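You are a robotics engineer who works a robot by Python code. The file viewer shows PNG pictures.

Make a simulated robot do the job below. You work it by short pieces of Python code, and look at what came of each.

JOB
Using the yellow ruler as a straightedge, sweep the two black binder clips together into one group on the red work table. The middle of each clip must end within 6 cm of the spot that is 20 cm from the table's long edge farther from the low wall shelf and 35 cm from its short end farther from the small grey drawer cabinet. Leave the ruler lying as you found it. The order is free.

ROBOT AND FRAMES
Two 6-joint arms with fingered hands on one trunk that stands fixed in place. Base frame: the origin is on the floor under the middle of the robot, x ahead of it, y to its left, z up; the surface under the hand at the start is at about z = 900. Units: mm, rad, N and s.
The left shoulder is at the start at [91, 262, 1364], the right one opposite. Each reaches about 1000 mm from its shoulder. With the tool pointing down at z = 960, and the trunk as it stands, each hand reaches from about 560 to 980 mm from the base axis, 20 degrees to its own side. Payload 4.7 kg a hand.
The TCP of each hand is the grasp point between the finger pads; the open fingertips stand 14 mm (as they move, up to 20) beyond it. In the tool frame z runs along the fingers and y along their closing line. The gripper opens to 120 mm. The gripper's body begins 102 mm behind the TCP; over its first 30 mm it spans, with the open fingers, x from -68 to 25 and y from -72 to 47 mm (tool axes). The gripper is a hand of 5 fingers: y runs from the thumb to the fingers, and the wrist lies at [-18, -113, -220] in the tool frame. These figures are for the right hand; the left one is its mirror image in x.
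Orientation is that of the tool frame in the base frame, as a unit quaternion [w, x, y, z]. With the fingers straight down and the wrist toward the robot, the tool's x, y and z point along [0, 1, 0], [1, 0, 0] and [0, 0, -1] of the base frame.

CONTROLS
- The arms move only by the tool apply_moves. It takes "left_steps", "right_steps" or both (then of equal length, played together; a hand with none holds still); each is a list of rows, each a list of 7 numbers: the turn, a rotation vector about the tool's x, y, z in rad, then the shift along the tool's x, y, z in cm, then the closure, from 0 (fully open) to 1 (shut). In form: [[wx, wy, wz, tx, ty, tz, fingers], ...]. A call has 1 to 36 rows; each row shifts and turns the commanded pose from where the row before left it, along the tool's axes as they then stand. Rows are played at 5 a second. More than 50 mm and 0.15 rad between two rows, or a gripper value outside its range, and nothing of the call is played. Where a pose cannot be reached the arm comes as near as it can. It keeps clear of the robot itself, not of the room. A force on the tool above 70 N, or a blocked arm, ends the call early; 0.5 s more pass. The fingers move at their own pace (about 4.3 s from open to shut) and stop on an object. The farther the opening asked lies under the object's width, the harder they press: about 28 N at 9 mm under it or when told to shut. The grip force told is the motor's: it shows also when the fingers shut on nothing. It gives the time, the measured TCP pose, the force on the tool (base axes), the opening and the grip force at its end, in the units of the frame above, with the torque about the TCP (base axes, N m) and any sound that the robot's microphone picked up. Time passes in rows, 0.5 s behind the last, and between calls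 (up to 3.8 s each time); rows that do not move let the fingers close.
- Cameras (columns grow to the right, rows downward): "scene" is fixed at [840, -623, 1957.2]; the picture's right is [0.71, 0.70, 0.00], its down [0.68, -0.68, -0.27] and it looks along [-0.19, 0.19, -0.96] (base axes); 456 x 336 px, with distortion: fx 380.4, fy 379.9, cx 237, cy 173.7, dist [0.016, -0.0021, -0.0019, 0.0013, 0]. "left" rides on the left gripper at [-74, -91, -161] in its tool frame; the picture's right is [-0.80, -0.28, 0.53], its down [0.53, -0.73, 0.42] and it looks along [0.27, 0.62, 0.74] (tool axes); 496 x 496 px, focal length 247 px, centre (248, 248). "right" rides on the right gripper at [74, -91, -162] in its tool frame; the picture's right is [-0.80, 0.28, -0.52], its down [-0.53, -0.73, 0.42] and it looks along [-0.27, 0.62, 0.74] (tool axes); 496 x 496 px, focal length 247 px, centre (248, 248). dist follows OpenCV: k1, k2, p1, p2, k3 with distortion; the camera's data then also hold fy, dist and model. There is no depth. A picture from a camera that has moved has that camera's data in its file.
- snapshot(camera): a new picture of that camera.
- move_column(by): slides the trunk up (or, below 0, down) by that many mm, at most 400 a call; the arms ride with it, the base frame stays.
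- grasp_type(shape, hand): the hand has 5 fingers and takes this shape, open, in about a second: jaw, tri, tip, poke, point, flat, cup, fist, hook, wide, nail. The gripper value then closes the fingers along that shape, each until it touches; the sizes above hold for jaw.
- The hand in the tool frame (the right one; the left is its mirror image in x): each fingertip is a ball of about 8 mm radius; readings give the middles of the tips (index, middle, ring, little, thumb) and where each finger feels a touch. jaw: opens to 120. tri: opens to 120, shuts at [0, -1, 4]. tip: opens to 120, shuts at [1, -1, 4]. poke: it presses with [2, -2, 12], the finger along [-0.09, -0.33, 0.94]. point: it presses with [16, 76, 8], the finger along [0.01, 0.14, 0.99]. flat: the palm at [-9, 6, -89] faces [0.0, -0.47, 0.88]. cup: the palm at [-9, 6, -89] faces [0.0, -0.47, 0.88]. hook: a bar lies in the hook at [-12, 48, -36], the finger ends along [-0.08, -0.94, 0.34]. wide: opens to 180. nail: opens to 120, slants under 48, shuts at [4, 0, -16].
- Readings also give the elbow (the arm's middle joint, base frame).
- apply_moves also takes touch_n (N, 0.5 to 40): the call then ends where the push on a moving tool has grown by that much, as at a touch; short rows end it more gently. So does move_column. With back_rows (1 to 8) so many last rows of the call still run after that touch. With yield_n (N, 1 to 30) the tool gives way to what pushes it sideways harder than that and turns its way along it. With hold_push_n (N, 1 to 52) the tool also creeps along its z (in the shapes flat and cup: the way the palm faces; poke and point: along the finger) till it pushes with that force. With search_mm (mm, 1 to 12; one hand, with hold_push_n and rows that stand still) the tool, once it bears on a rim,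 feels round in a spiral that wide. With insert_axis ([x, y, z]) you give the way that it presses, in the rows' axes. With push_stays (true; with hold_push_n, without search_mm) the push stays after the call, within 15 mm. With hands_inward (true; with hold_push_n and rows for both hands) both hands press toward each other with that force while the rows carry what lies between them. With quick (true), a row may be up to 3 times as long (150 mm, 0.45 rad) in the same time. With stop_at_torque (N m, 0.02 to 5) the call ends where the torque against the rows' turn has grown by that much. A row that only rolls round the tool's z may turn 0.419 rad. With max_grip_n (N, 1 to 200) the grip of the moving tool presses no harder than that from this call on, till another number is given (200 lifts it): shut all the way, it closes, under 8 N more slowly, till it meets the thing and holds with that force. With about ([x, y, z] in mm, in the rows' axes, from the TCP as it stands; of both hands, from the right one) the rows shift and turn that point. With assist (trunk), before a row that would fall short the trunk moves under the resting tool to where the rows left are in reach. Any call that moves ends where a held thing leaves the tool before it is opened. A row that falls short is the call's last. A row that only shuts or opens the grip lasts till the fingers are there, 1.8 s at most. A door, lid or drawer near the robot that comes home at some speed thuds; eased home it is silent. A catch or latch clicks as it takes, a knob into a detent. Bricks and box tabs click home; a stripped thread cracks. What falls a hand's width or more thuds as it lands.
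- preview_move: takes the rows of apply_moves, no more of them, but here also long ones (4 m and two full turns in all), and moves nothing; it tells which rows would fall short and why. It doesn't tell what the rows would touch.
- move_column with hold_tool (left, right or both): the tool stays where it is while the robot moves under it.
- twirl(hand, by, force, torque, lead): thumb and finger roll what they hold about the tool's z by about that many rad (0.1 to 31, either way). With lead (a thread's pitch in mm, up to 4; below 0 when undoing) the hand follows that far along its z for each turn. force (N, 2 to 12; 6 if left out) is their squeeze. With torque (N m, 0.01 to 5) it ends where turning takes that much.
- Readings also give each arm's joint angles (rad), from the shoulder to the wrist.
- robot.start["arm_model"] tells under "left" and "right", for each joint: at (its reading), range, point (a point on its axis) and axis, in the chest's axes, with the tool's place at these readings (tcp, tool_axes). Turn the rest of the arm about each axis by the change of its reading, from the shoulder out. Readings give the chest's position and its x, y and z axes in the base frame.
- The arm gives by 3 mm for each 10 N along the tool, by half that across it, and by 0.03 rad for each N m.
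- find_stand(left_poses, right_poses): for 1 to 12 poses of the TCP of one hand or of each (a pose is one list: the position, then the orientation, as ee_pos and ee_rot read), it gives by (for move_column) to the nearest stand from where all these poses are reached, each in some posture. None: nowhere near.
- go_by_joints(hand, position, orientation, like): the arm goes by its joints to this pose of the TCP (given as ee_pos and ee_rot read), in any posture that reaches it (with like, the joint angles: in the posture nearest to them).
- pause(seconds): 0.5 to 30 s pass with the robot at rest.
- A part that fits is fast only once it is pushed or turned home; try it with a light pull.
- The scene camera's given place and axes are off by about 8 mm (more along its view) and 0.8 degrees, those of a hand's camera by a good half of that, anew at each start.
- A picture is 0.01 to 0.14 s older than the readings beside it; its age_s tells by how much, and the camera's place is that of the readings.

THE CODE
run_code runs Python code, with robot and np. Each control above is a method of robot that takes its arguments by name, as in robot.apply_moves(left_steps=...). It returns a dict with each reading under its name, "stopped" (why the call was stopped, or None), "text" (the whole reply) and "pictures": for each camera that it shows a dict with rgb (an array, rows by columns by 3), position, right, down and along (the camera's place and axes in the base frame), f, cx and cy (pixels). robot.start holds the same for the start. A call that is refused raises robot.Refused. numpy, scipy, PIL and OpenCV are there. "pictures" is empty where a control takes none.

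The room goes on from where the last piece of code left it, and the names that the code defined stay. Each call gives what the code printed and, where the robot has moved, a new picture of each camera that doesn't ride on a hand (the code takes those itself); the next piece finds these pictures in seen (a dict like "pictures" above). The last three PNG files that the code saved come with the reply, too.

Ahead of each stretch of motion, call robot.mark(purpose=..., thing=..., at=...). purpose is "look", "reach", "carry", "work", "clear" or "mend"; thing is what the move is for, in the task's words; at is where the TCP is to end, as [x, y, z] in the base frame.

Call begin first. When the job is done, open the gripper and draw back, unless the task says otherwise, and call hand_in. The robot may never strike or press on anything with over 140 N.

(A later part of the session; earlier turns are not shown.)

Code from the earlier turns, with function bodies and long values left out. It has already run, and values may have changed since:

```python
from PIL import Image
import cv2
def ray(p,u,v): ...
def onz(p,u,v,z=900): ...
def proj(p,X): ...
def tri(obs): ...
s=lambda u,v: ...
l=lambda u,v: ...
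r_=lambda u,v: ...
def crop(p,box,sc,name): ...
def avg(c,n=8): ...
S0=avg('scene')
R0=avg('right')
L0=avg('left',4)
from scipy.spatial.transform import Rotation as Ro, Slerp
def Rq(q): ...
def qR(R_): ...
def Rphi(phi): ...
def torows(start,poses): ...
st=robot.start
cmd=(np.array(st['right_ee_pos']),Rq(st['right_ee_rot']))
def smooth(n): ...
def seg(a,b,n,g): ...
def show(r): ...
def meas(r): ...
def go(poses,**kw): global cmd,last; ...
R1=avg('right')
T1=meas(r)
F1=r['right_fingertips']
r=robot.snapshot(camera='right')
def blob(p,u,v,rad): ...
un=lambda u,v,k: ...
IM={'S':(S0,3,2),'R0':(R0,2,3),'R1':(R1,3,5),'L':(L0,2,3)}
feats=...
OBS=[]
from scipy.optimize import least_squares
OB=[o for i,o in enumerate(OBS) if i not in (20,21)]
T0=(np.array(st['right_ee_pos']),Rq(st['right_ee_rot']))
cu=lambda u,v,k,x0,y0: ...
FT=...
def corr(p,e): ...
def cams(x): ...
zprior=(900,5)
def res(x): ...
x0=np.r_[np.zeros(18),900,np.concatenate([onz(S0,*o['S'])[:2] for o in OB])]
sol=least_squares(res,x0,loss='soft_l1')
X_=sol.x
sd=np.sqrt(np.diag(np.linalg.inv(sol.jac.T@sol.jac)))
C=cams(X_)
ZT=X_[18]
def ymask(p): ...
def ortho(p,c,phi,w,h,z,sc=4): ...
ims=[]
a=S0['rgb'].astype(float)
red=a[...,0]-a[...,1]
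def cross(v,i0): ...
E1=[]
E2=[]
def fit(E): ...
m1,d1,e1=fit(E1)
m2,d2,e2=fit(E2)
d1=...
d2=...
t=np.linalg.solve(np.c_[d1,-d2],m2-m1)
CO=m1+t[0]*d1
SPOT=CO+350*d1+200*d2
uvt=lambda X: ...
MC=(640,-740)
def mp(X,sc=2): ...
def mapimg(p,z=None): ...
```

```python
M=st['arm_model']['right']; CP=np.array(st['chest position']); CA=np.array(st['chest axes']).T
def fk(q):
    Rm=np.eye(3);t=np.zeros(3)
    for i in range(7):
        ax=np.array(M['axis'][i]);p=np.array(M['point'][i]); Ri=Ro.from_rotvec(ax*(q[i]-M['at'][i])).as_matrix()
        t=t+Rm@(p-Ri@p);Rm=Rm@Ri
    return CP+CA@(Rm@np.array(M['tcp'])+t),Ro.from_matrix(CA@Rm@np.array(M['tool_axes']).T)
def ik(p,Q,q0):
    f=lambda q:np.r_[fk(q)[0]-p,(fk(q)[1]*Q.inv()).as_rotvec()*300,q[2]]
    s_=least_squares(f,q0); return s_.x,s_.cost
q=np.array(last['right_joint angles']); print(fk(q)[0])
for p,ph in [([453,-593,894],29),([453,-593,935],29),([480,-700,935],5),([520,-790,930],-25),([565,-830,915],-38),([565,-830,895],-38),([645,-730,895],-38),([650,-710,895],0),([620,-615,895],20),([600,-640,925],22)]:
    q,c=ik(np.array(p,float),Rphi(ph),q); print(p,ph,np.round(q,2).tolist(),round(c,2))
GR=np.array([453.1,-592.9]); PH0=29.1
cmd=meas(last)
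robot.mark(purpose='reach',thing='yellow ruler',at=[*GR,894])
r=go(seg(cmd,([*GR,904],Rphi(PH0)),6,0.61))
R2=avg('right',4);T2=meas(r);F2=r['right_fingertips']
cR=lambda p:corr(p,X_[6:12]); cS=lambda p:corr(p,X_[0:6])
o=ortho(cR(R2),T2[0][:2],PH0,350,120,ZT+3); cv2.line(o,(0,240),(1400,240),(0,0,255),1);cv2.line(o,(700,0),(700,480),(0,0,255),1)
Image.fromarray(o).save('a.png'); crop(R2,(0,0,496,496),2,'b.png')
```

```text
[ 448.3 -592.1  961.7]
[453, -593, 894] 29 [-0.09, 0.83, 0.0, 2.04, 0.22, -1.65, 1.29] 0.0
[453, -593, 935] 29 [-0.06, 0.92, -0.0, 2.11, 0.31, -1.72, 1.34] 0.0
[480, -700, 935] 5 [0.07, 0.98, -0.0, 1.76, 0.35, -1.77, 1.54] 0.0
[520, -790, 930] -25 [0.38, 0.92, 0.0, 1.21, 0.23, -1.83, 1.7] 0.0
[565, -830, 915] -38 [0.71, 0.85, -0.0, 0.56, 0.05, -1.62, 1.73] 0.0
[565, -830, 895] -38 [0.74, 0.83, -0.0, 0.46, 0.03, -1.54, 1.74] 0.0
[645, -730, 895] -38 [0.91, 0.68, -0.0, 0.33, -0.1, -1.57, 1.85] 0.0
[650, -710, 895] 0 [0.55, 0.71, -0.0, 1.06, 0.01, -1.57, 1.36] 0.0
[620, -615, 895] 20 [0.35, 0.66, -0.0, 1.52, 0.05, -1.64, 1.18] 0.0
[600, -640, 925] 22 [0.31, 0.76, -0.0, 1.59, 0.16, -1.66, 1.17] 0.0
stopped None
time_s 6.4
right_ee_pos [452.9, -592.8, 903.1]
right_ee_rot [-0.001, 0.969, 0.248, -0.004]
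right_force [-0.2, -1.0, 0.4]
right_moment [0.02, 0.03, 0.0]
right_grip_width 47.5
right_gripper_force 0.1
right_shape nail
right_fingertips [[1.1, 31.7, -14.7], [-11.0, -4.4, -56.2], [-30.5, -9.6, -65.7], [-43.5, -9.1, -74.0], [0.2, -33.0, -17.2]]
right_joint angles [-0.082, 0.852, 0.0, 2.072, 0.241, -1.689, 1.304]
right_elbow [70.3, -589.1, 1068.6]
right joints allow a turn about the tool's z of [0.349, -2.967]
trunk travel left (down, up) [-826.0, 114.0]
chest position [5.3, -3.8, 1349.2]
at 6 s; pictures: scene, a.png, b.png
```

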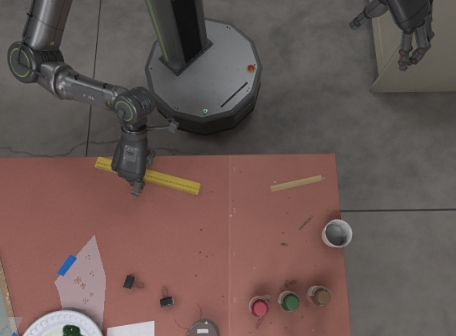

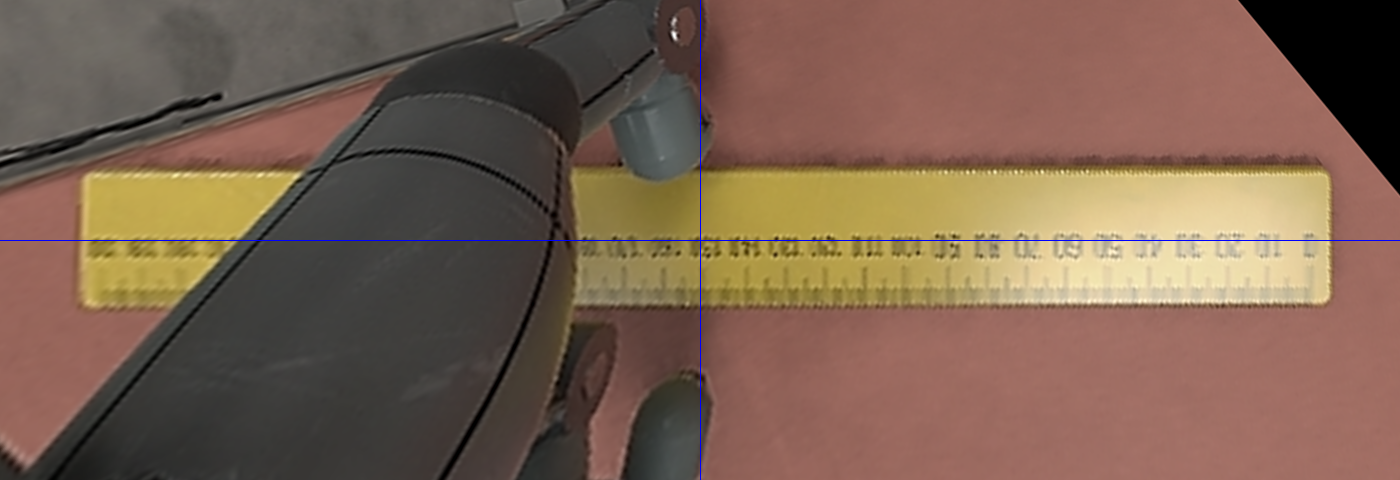

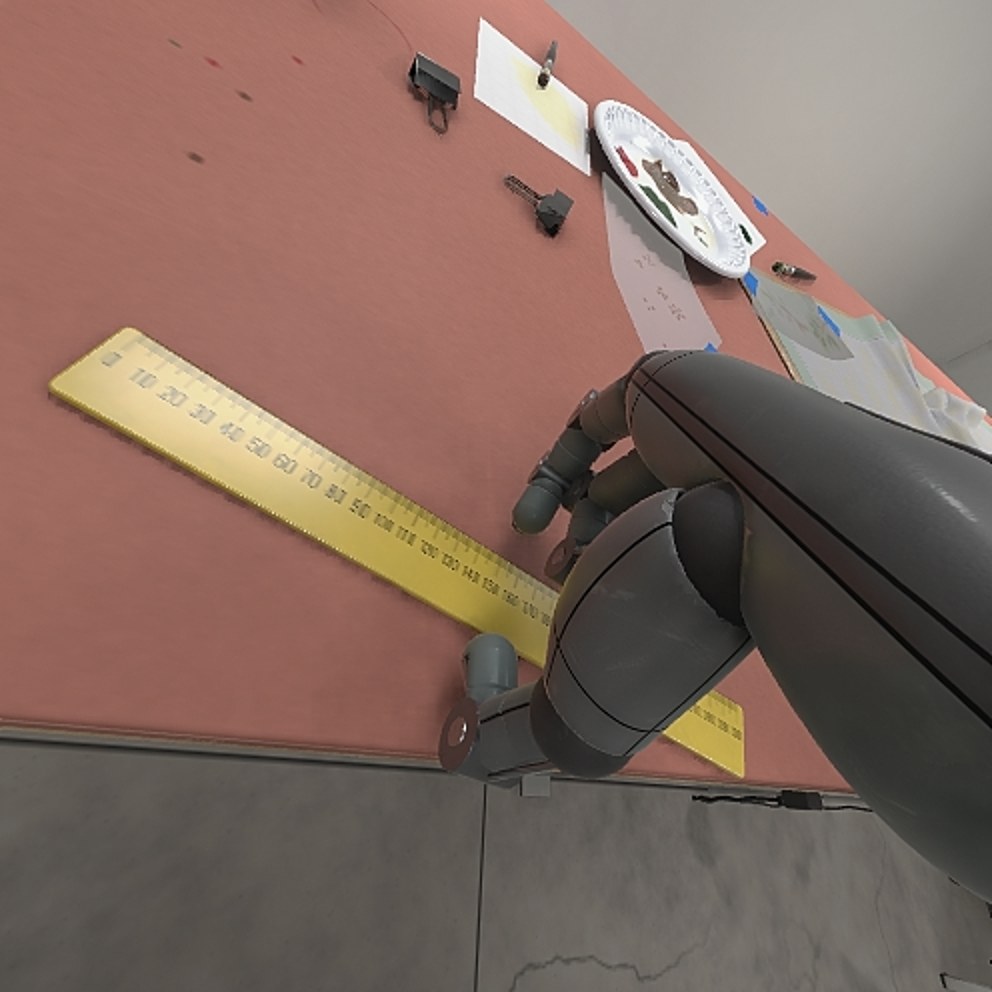

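```python
r=robot.apply_moves(right_steps=[[0,0,0,0,0,0,.61]]*6,hold_push_n=3); show(r); last=r
if r['stopped'] is None and r['right_ee_pos'][2]<899 and r['right_force'][2]>1.5:
    r=robot.apply_moves(right_steps=[[0,0,0,0,0,0,1]]*4,hold_push_n=3,max_grip_n=5); show(r); last=r
R3=avg('right',4);T3=meas(r)
def handview(p,T,z=None,name='a.png'):
    ph=np.degrees(np.arctan2(*T[1].apply([1,0,0])[1::-1]))
    o=ortho(cR(p),T[0][:2],ph,350,200,ZT+3 if z is None else z); cv2.line(o,(0,400),(1400,400),(0,0,255),1);cv2.line(o,(700,0),(700,800),(0,0,255),1)
    Image.fromarray(o).save(name)
handview(R3,T3); crop(R3,(0,0,496,496),2,'b.png'); crop(R3,(200,230,320,370),8,'c.png')
```

```text
stopped None
time_s 8.0
right_ee_pos [451.3, -594.9, 896.6]
right_ee_rot [-0.001, 0.969, 0.248, -0.004]
right_force [1.1, 0.2, 0.2]
right_mean force [0.17, 0.24, 0.03]
right_moment [-0.01, -0.02, 0.02]
right_grip_width 47.5
right_gripper_force 0.1
right_shape nail
right_fingertips [[1.1, 31.7, -14.7], [-11.0, -4.4, -56.2], [-30.5, -9.6, -65.7], [-43.5, -9.1, -74.0], [0.2, -33.0, -17.2]]
right_joint angles [-0.086, 0.838, 0.0, 2.059, 0.227, -1.674, 1.295]
right_elbow [70.8, -584.1, 1062.3]
right joints allow a turn about the tool's z of [0.349, -3.142]
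trunk travel left (down, up) [-826.0, 114.0]
chest position [5.2, -3.9, 1349.2]
at 8 s; pictures: scene, a.png, b.png, c.png
```

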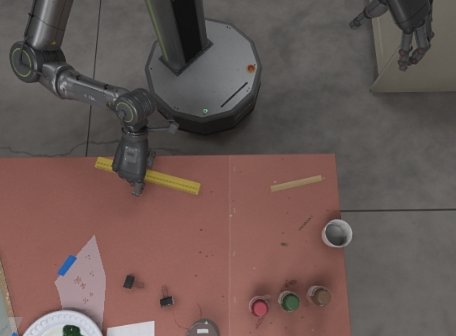

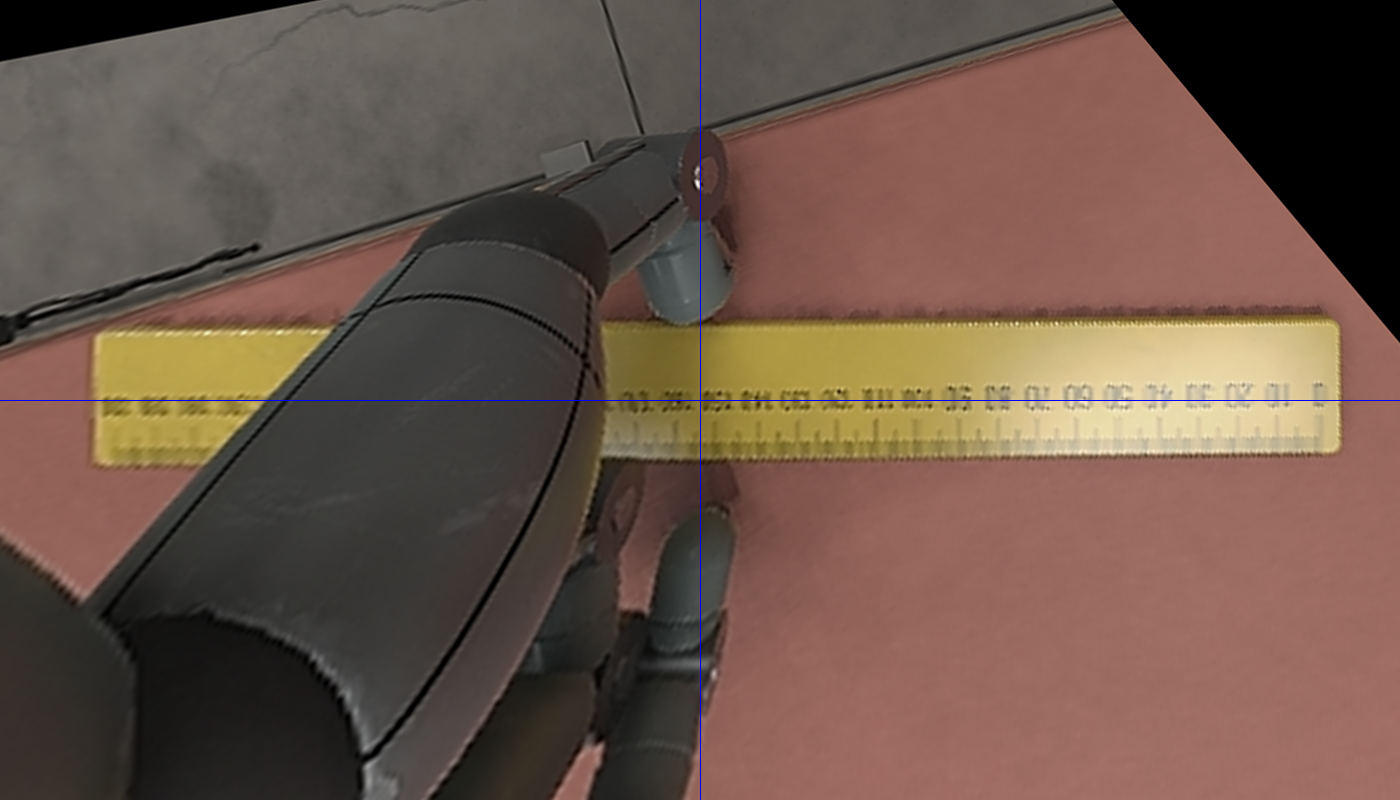

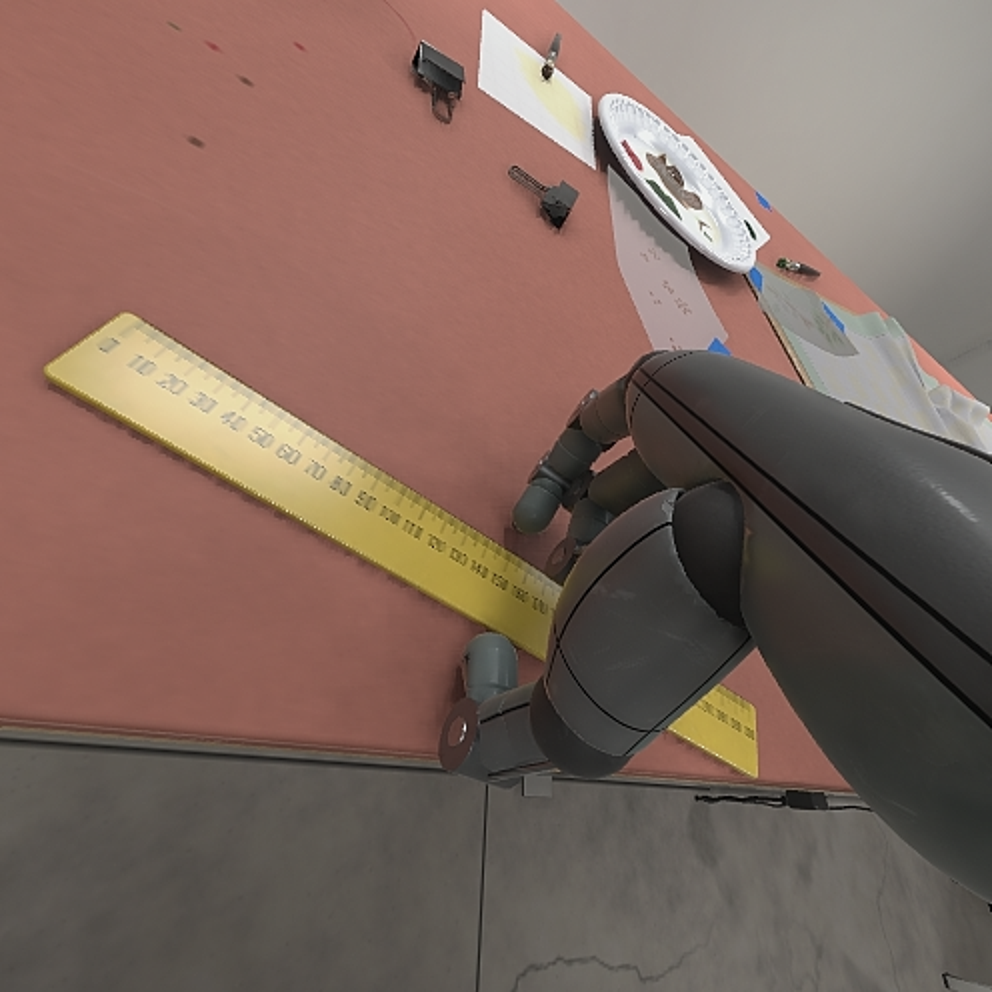

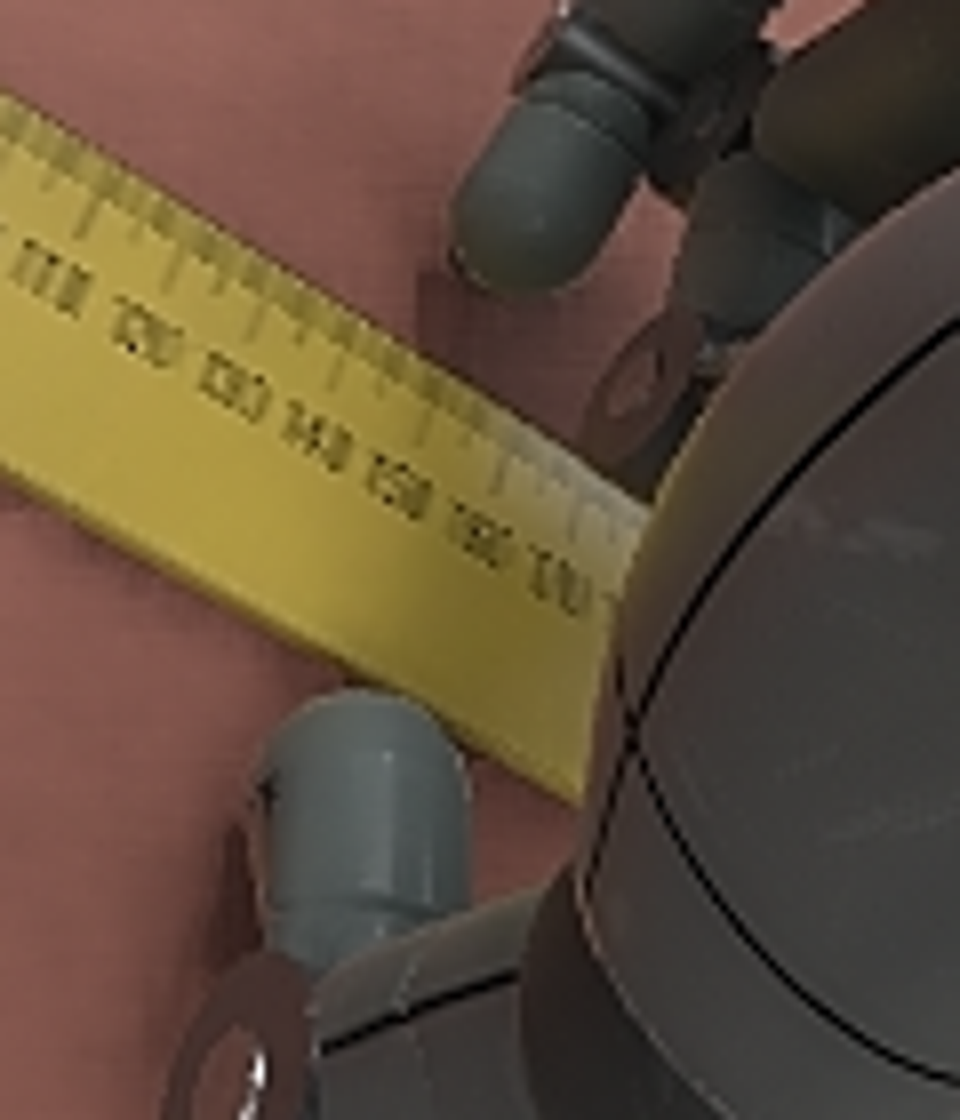

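```python
r=robot.apply_moves(right_steps=[[0,0,0,.3,-.15,0,.61]]+[[0,0,0,0,0,0,.61]]*6,hold_push_n=3); show(r); last=r
if r['stopped'] is None and r['right_force'][2]>1.5:
    r=robot.apply_moves(right_steps=[[0,0,0,0,0,0,1]]*4,hold_push_n=3,max_grip_n=5); show(r); last=r
R3=avg('right',4);T3=meas(r)
handview(R3,T3); crop(R3,(0,0,496,496),2,'b.png'); crop(R3,(200,230,320,370),8,'c.png')
```

```text
stopped None
time_s 9.7
right_ee_pos [454.6, -591.9, 893.9]
right_ee_rot [0.001, 0.969, 0.248, -0.003]
right_force [-0.3, -0.7, 3.7]
right_mean force [-0.07, -0.45, 1.87]
right_moment [-0.09, -0.05, -0.04]
right_grip_width 47.5
right_gripper_force 0.1
right_shape nail
right_fingertips [[1.7, 31.5, -15.3], [-11.0, -4.4, -56.2], [-30.5, -9.6, -65.7], [-43.5, -9.1, -74.0], [0.2, -33.0, -17.2]]
right_touch [[5.8, 27.0, -5.7], None, None, None, None]
right_joint angles [-0.08, 0.819, 0.0, 2.054, 0.208, -1.674, 1.285]
right_elbow [68.9, -582.6, 1055.8]
right joints allow a turn about the tool's z of [0.349, -3.142]
trunk travel left (down, up) [-826.0, 114.0]
chest position [3.3, -3.1, 1350.4]
stopped None
time_s 12.1
right_ee_pos [454.8, -591.5, 893.8]
right_ee_rot [0.0, 0.969, 0.249, -0.003]
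right_force [0.7, -1.0, 3.3]
right_mean force [0.79, -0.84, 3.18]
right_moment [-0.03, -0.02, 0.07]
right_grip_width 28.3
right_gripper_force 5.2
right_shape nail
right_fingertips [[2.8, 21.4, -15.0], [-11.3, -3.3, -67.9], [-28.7, -7.6, -74.7], [-42.5, -7.5, -82.2], [1.7, -23.3, -15.8]]
right_touch [[0.7, 17.1, -7.8], None, None, None, [-1.9, -18.5, -7.3]]
right_joint angles [-0.08, 0.82, 0.0, 2.054, 0.211, -1.674, 1.285]
right_elbow [68.9, -582.6, 1055.8]
right joints allow a turn about the tool's z of [0.349, -3.142]
trunk travel left (down, up) [-826.0, 114.0]
chest position [3.7, -3.2, 1350.4]
at 12 s; pictures: scene, a.png, b.png, c.png
```

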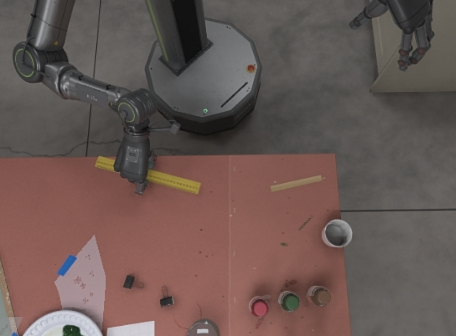

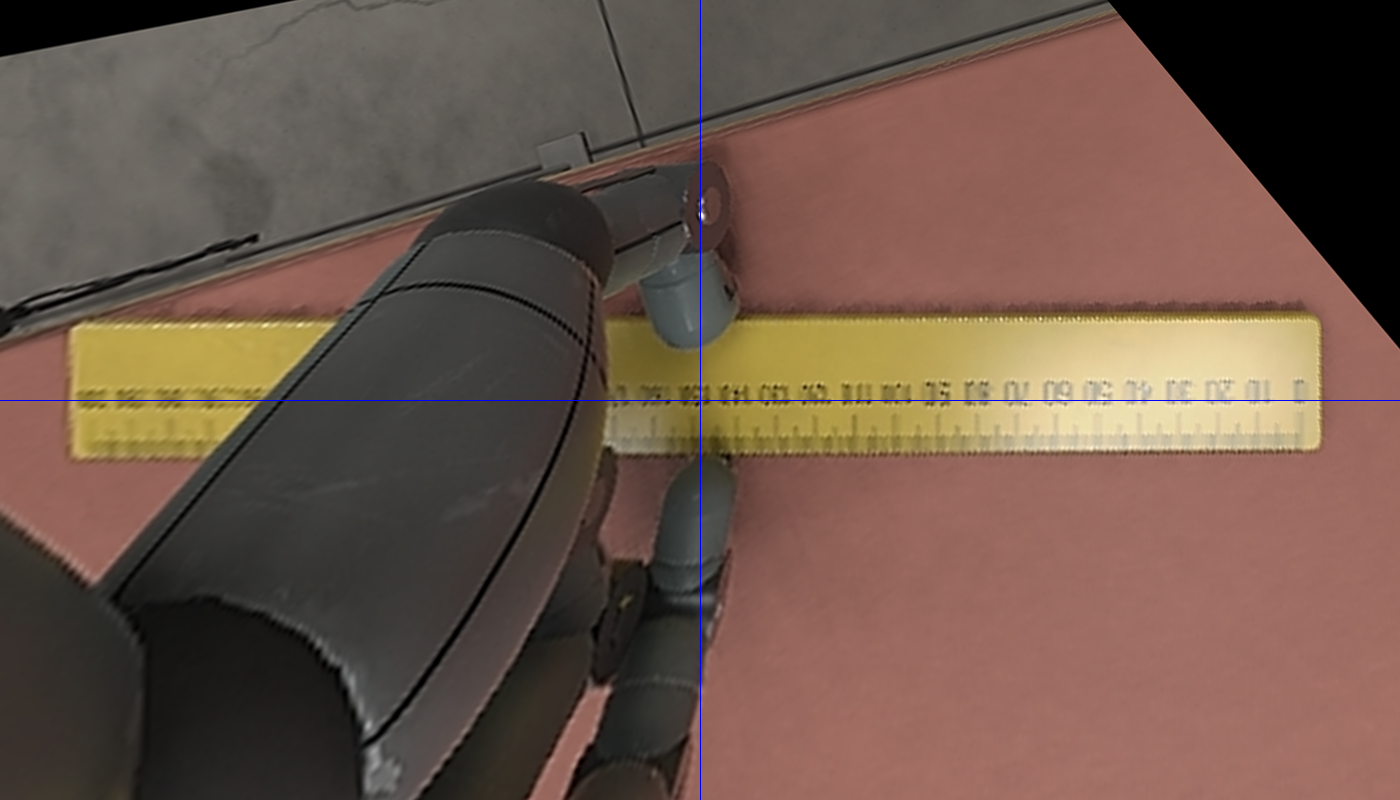

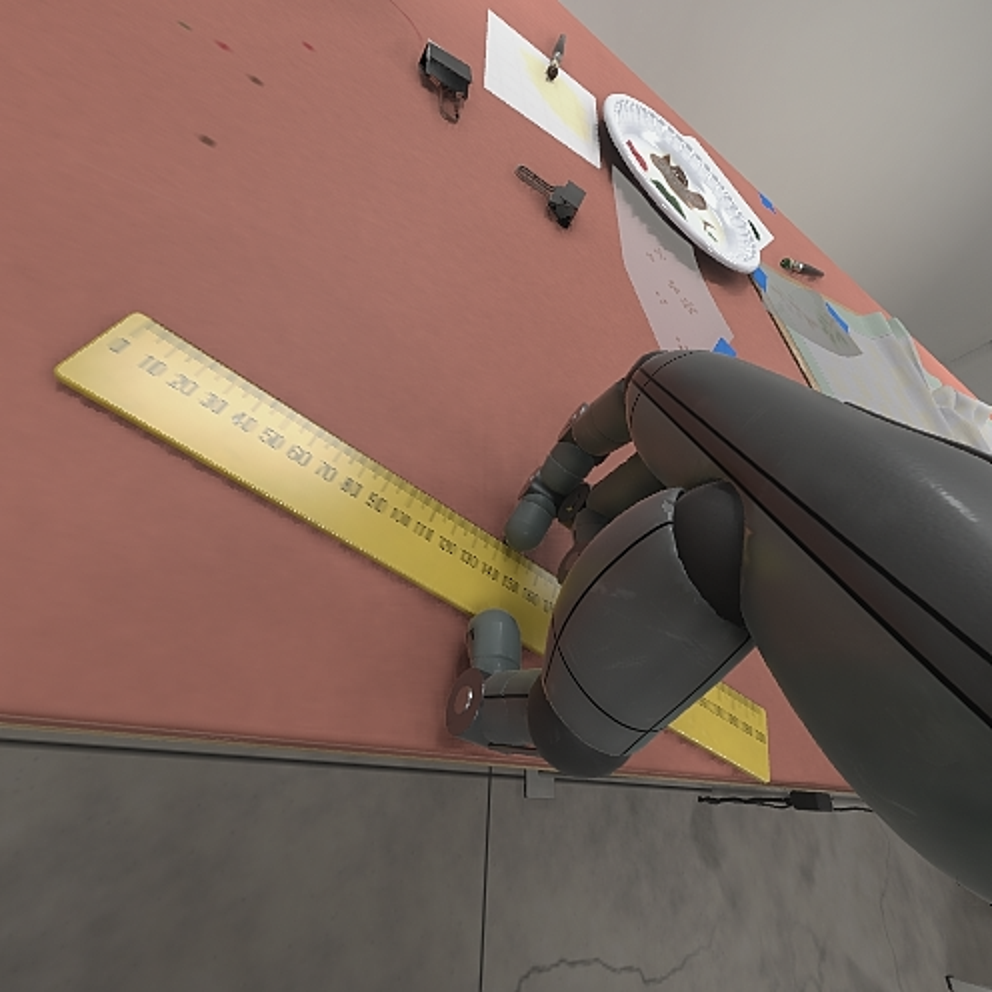

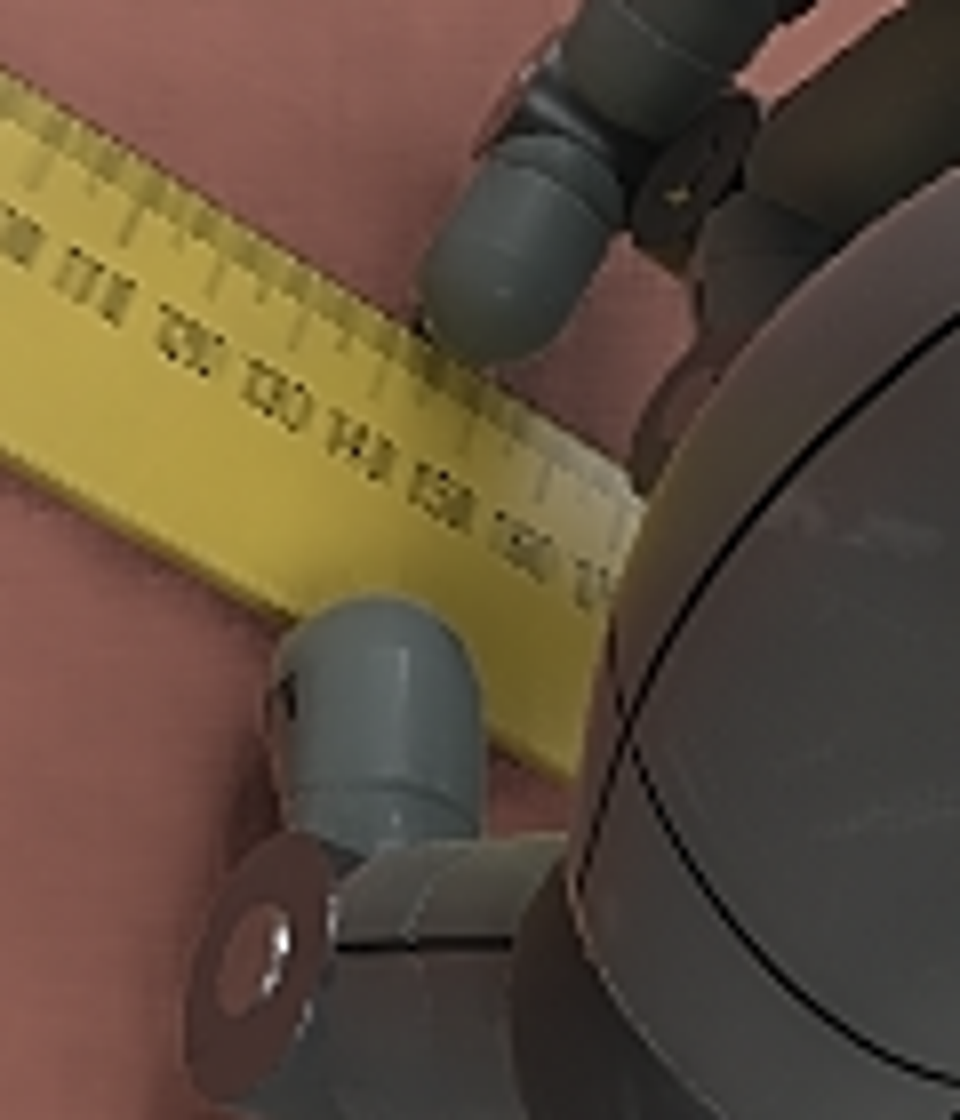

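```python
TG=meas(last); cmd=meas(last)
robot.mark(purpose='carry',thing='yellow ruler',at=[567,-830,896])
r=go([(cmd[0]+[0,0,dz],cmd[1],1) for dz in (4,11,19,26)])
R4=avg('right',4);T4=meas(r)
handview(R4,T4,T4[0][2]+9.2); crop(R4,(0,0,496,496),2,'b.png'); crop(R4,(200,230,320,370),8,'c.png')
```

```text
stopped None
time_s 13.4
right_ee_pos [453.7, -590.3, 920.0]
right_ee_rot [0.0, 0.969, 0.248, -0.003]
right_force [-0.1, 0.3, 0.0]
right_moment [0.0, 0.04, -0.01]
right_grip_width 27.5
right_gripper_force 5.0
right_shape nail
right_fingertips [[2.8, 21.4, -15.0], [-11.3, -3.3, -67.9], [-30.2, -5.2, -75.6], [-43.8, -6.8, -82.0], [1.7, -23.3, -15.8]]
right_touch [[-2.4, 15.5, -8.2], None, None, None, [-1.8, -17.8, -6.5]]
right_joint angles [-0.066, 0.878, 0.0, 2.101, 0.269, -1.728, 1.319]
right_elbow [75.9, -596.8, 1073.8]
right joints allow a turn about the tool's z of [0.349, -2.967]
trunk travel left (down, up) [-826.0, 114.0]
chest position [3.8, -3.6, 1350.4]
at 13 s; pictures: scene, a.png, b.png, c.png
```

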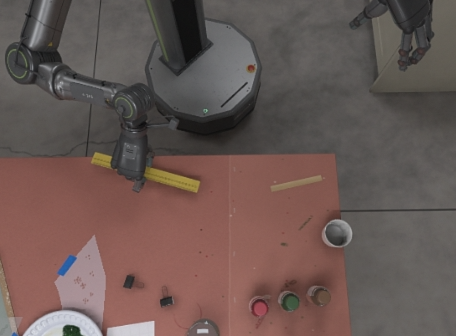

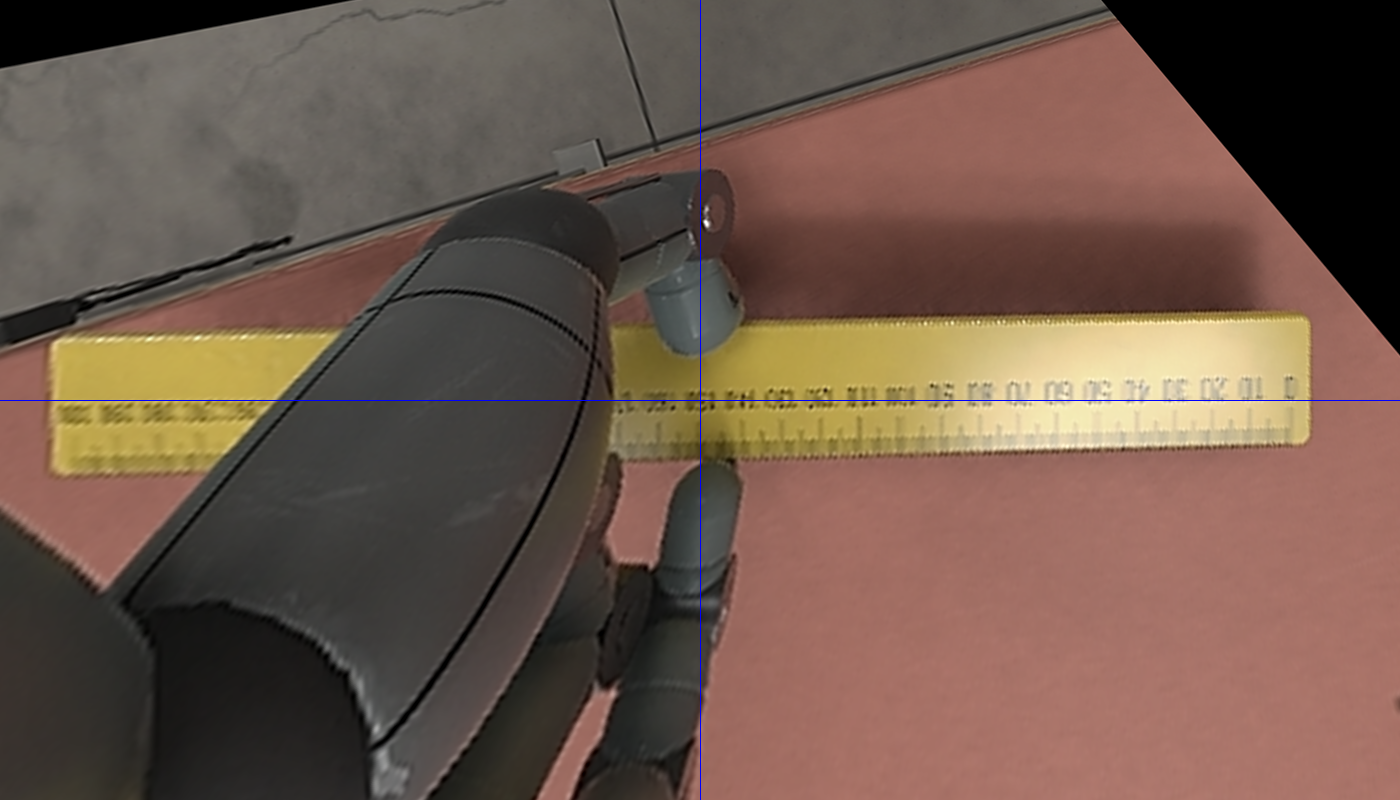

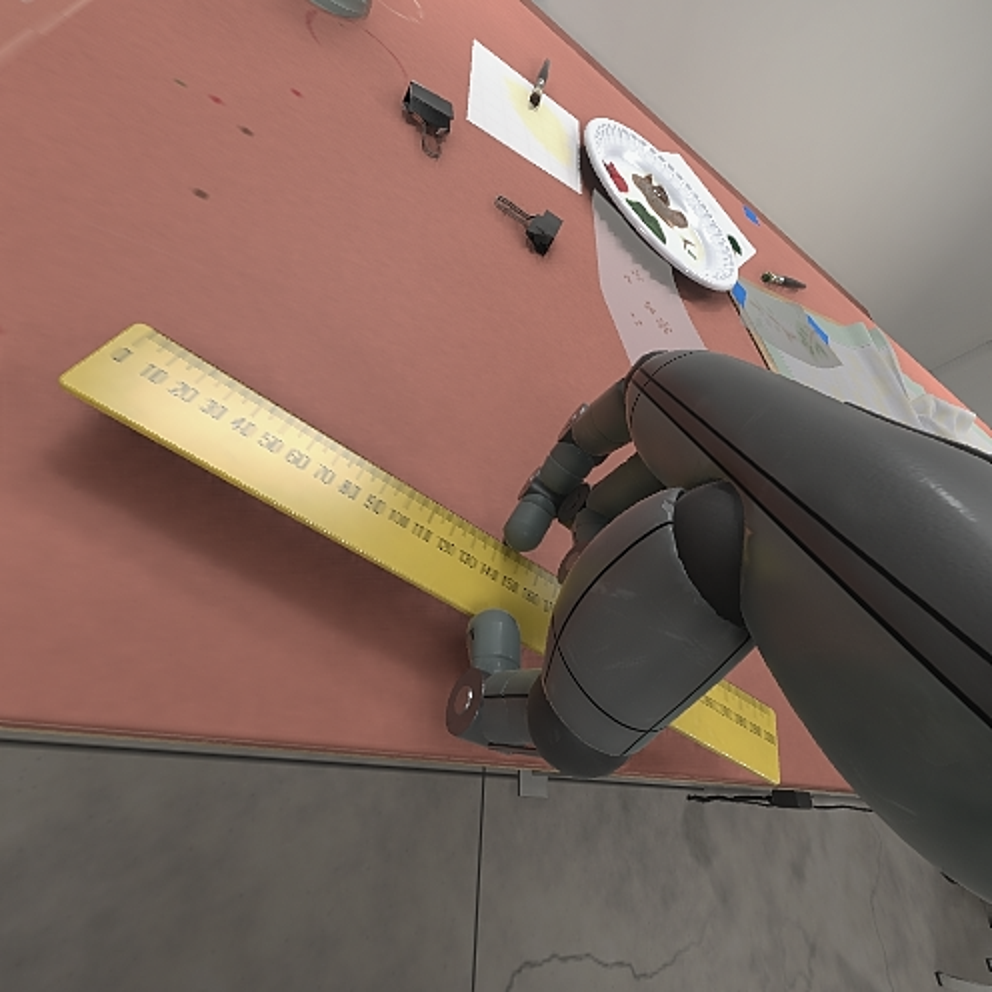

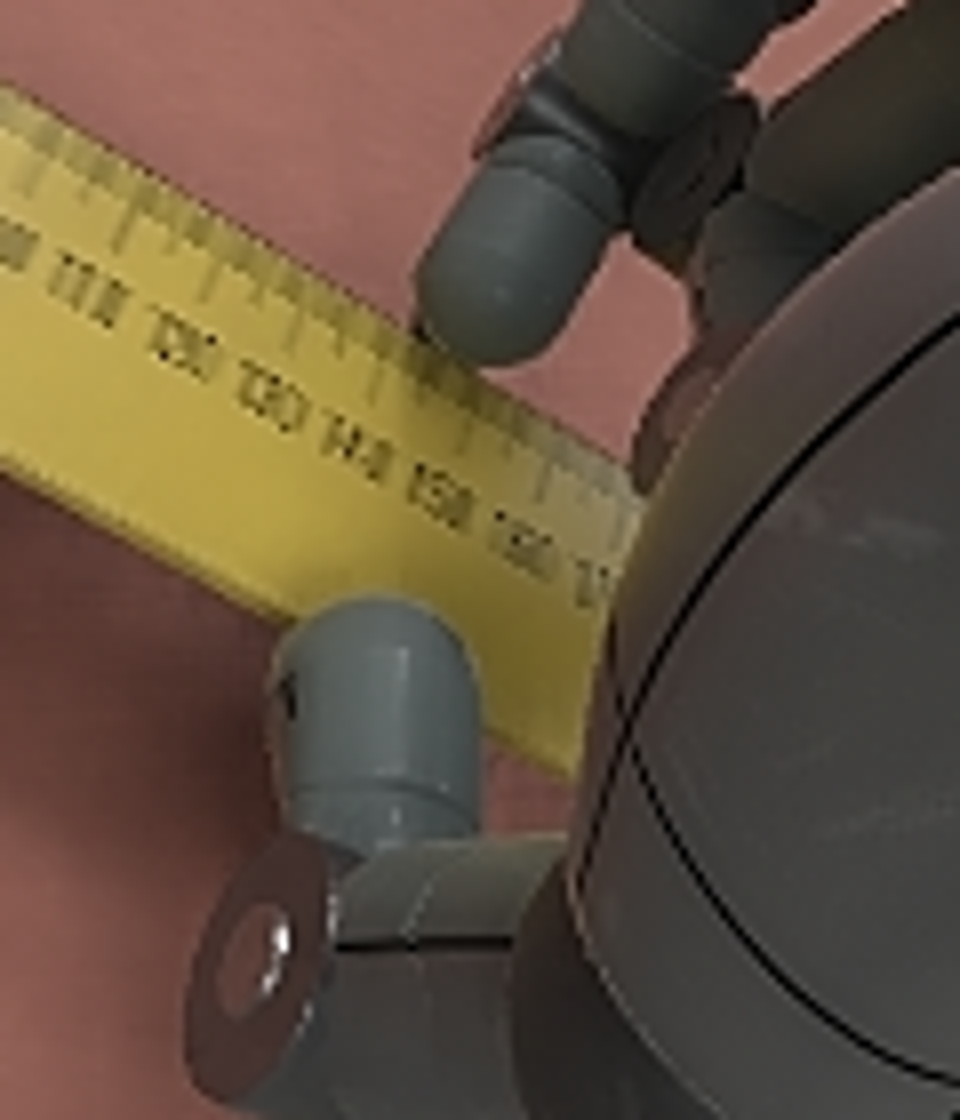

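```python
def bez(Pts,t):
    Pts=[np.array(p,float) for p in Pts]
    while len(Pts)>1: Pts=[a*(1-t)+b*t for a,b in zip(Pts[:-1],Pts[1:])]
    return Pts[0]
cmd=meas(last)
ctrl=[[*cmd[0],28.8],[465,-700,940,5],[505,-822,942,-30],[555,-835,904,-32]]
path=[bez(ctrl,t) for t in smooth(20)]
c1=np.array([[624,-820],[639,-846],[656,-836],[641,-809],[678,-808]])
for w in path:
    loc=Rphi(w[3]).inv().apply(np.c_[c1-w[:2],np.zeros(5)])
    d=np.hypot(np.clip(abs(loc[:,0])-157,0,None),np.clip(abs(loc[:,1]+2)-18,0,None)).min()
    print(w,round(d))
poses=[(w[:3],Rphi(w[3]),1) for w in path]
pv=robot.preview_move(right_steps=torows(cmd,poses))['text'];print(pv)
if pv.startswith('every row'):
    r=go(poses)
    R5=avg('right',4);T5=meas(r)
    handview(R5,T5,T5[0][2]+8); crop(R5,(0,0,496,496),2,'b.png'); Image.fromarray(mapimg(cS(avg('scene',4)))).save('c.png')
```

```text
[ 453.9 -592.3  920.4   28.4] 264
[ 454.6 -598.4  921.4   27. ] 256
[ 455.8 -608.3  923.1   24.8] 244
[ 457.7 -622.   925.2   21.7] 226
[ 460.5 -638.9  927.6   17.8] 201
[ 464.2 -658.6  929.9   13. ] 170
[ 469.  -680.4  931.9    7.7] 134
[ 474.9 -703.4  933.4    1.9] 95
[ 481.9 -726.6  934.    -4. ] 56
[ 489.8 -748.9  933.8   -9.8] 18
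[ 498.5 -769.5  932.4  -15.2] 0
[ 507.5 -787.5  930.   -19.9] 0
[ 516.7 -802.4  926.6  -23.9] 0
[ 525.5 -814.1  922.6  -26.9] 3
[ 533.7 -822.7  918.2  -29.1] 11
[ 541.  -828.4  913.8  -30.6] 15
[ 546.9 -831.9  909.9  -31.4] 16
[ 551.3 -833.9  906.7  -31.8] 16
[ 554.1 -834.7  904.7  -32. ] 15
[ 555. -835.  904.  -32.] 15
every row is in reach
right fingertips at the last pose, as now bent (base frame): [[548.0, -855.0, 918.0], [549.0, -826.0, 971.0], [535.0, -814.0, 979.0], [523.0, -806.0, 985.0], [572.0, -816.0, 919.0]]
stopped None
time_s 17.8
right_ee_pos [557.5, -835.9, 902.1]
right_ee_rot [0.0, 0.963, -0.271, 0.002]
right_force [0.2, 0.1, -0.5]
right_moment [-0.06, 0.02, -0.01]
right_grip_width 27.5
right_gripper_force 4.8
right_shape nail
right_fingertips [[2.8, 21.4, -15.0], [-11.3, -3.3, -67.9], [-30.2, -5.2, -75.6], [-43.8, -6.8, -82.0], [1.7, -23.3, -15.8]]
right_touch [[-3.4, 16.1, -7.7], None, None, None, [-1.9, -18.1, -6.8]]
right_joint angles [0.585, 0.874, 0.0, 0.759, 0.108, -1.63, 1.679]
right_elbow [309.4, -569.7, 1152.5]
right joints allow a turn about the tool's z of [0.175, -2.269]
trunk travel left (down, up) [-826.0, 114.0]
chest position [5.2, -4.7, 1348.4]
at 18 s; pictures: scene, a.png, b.png, c.png
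```

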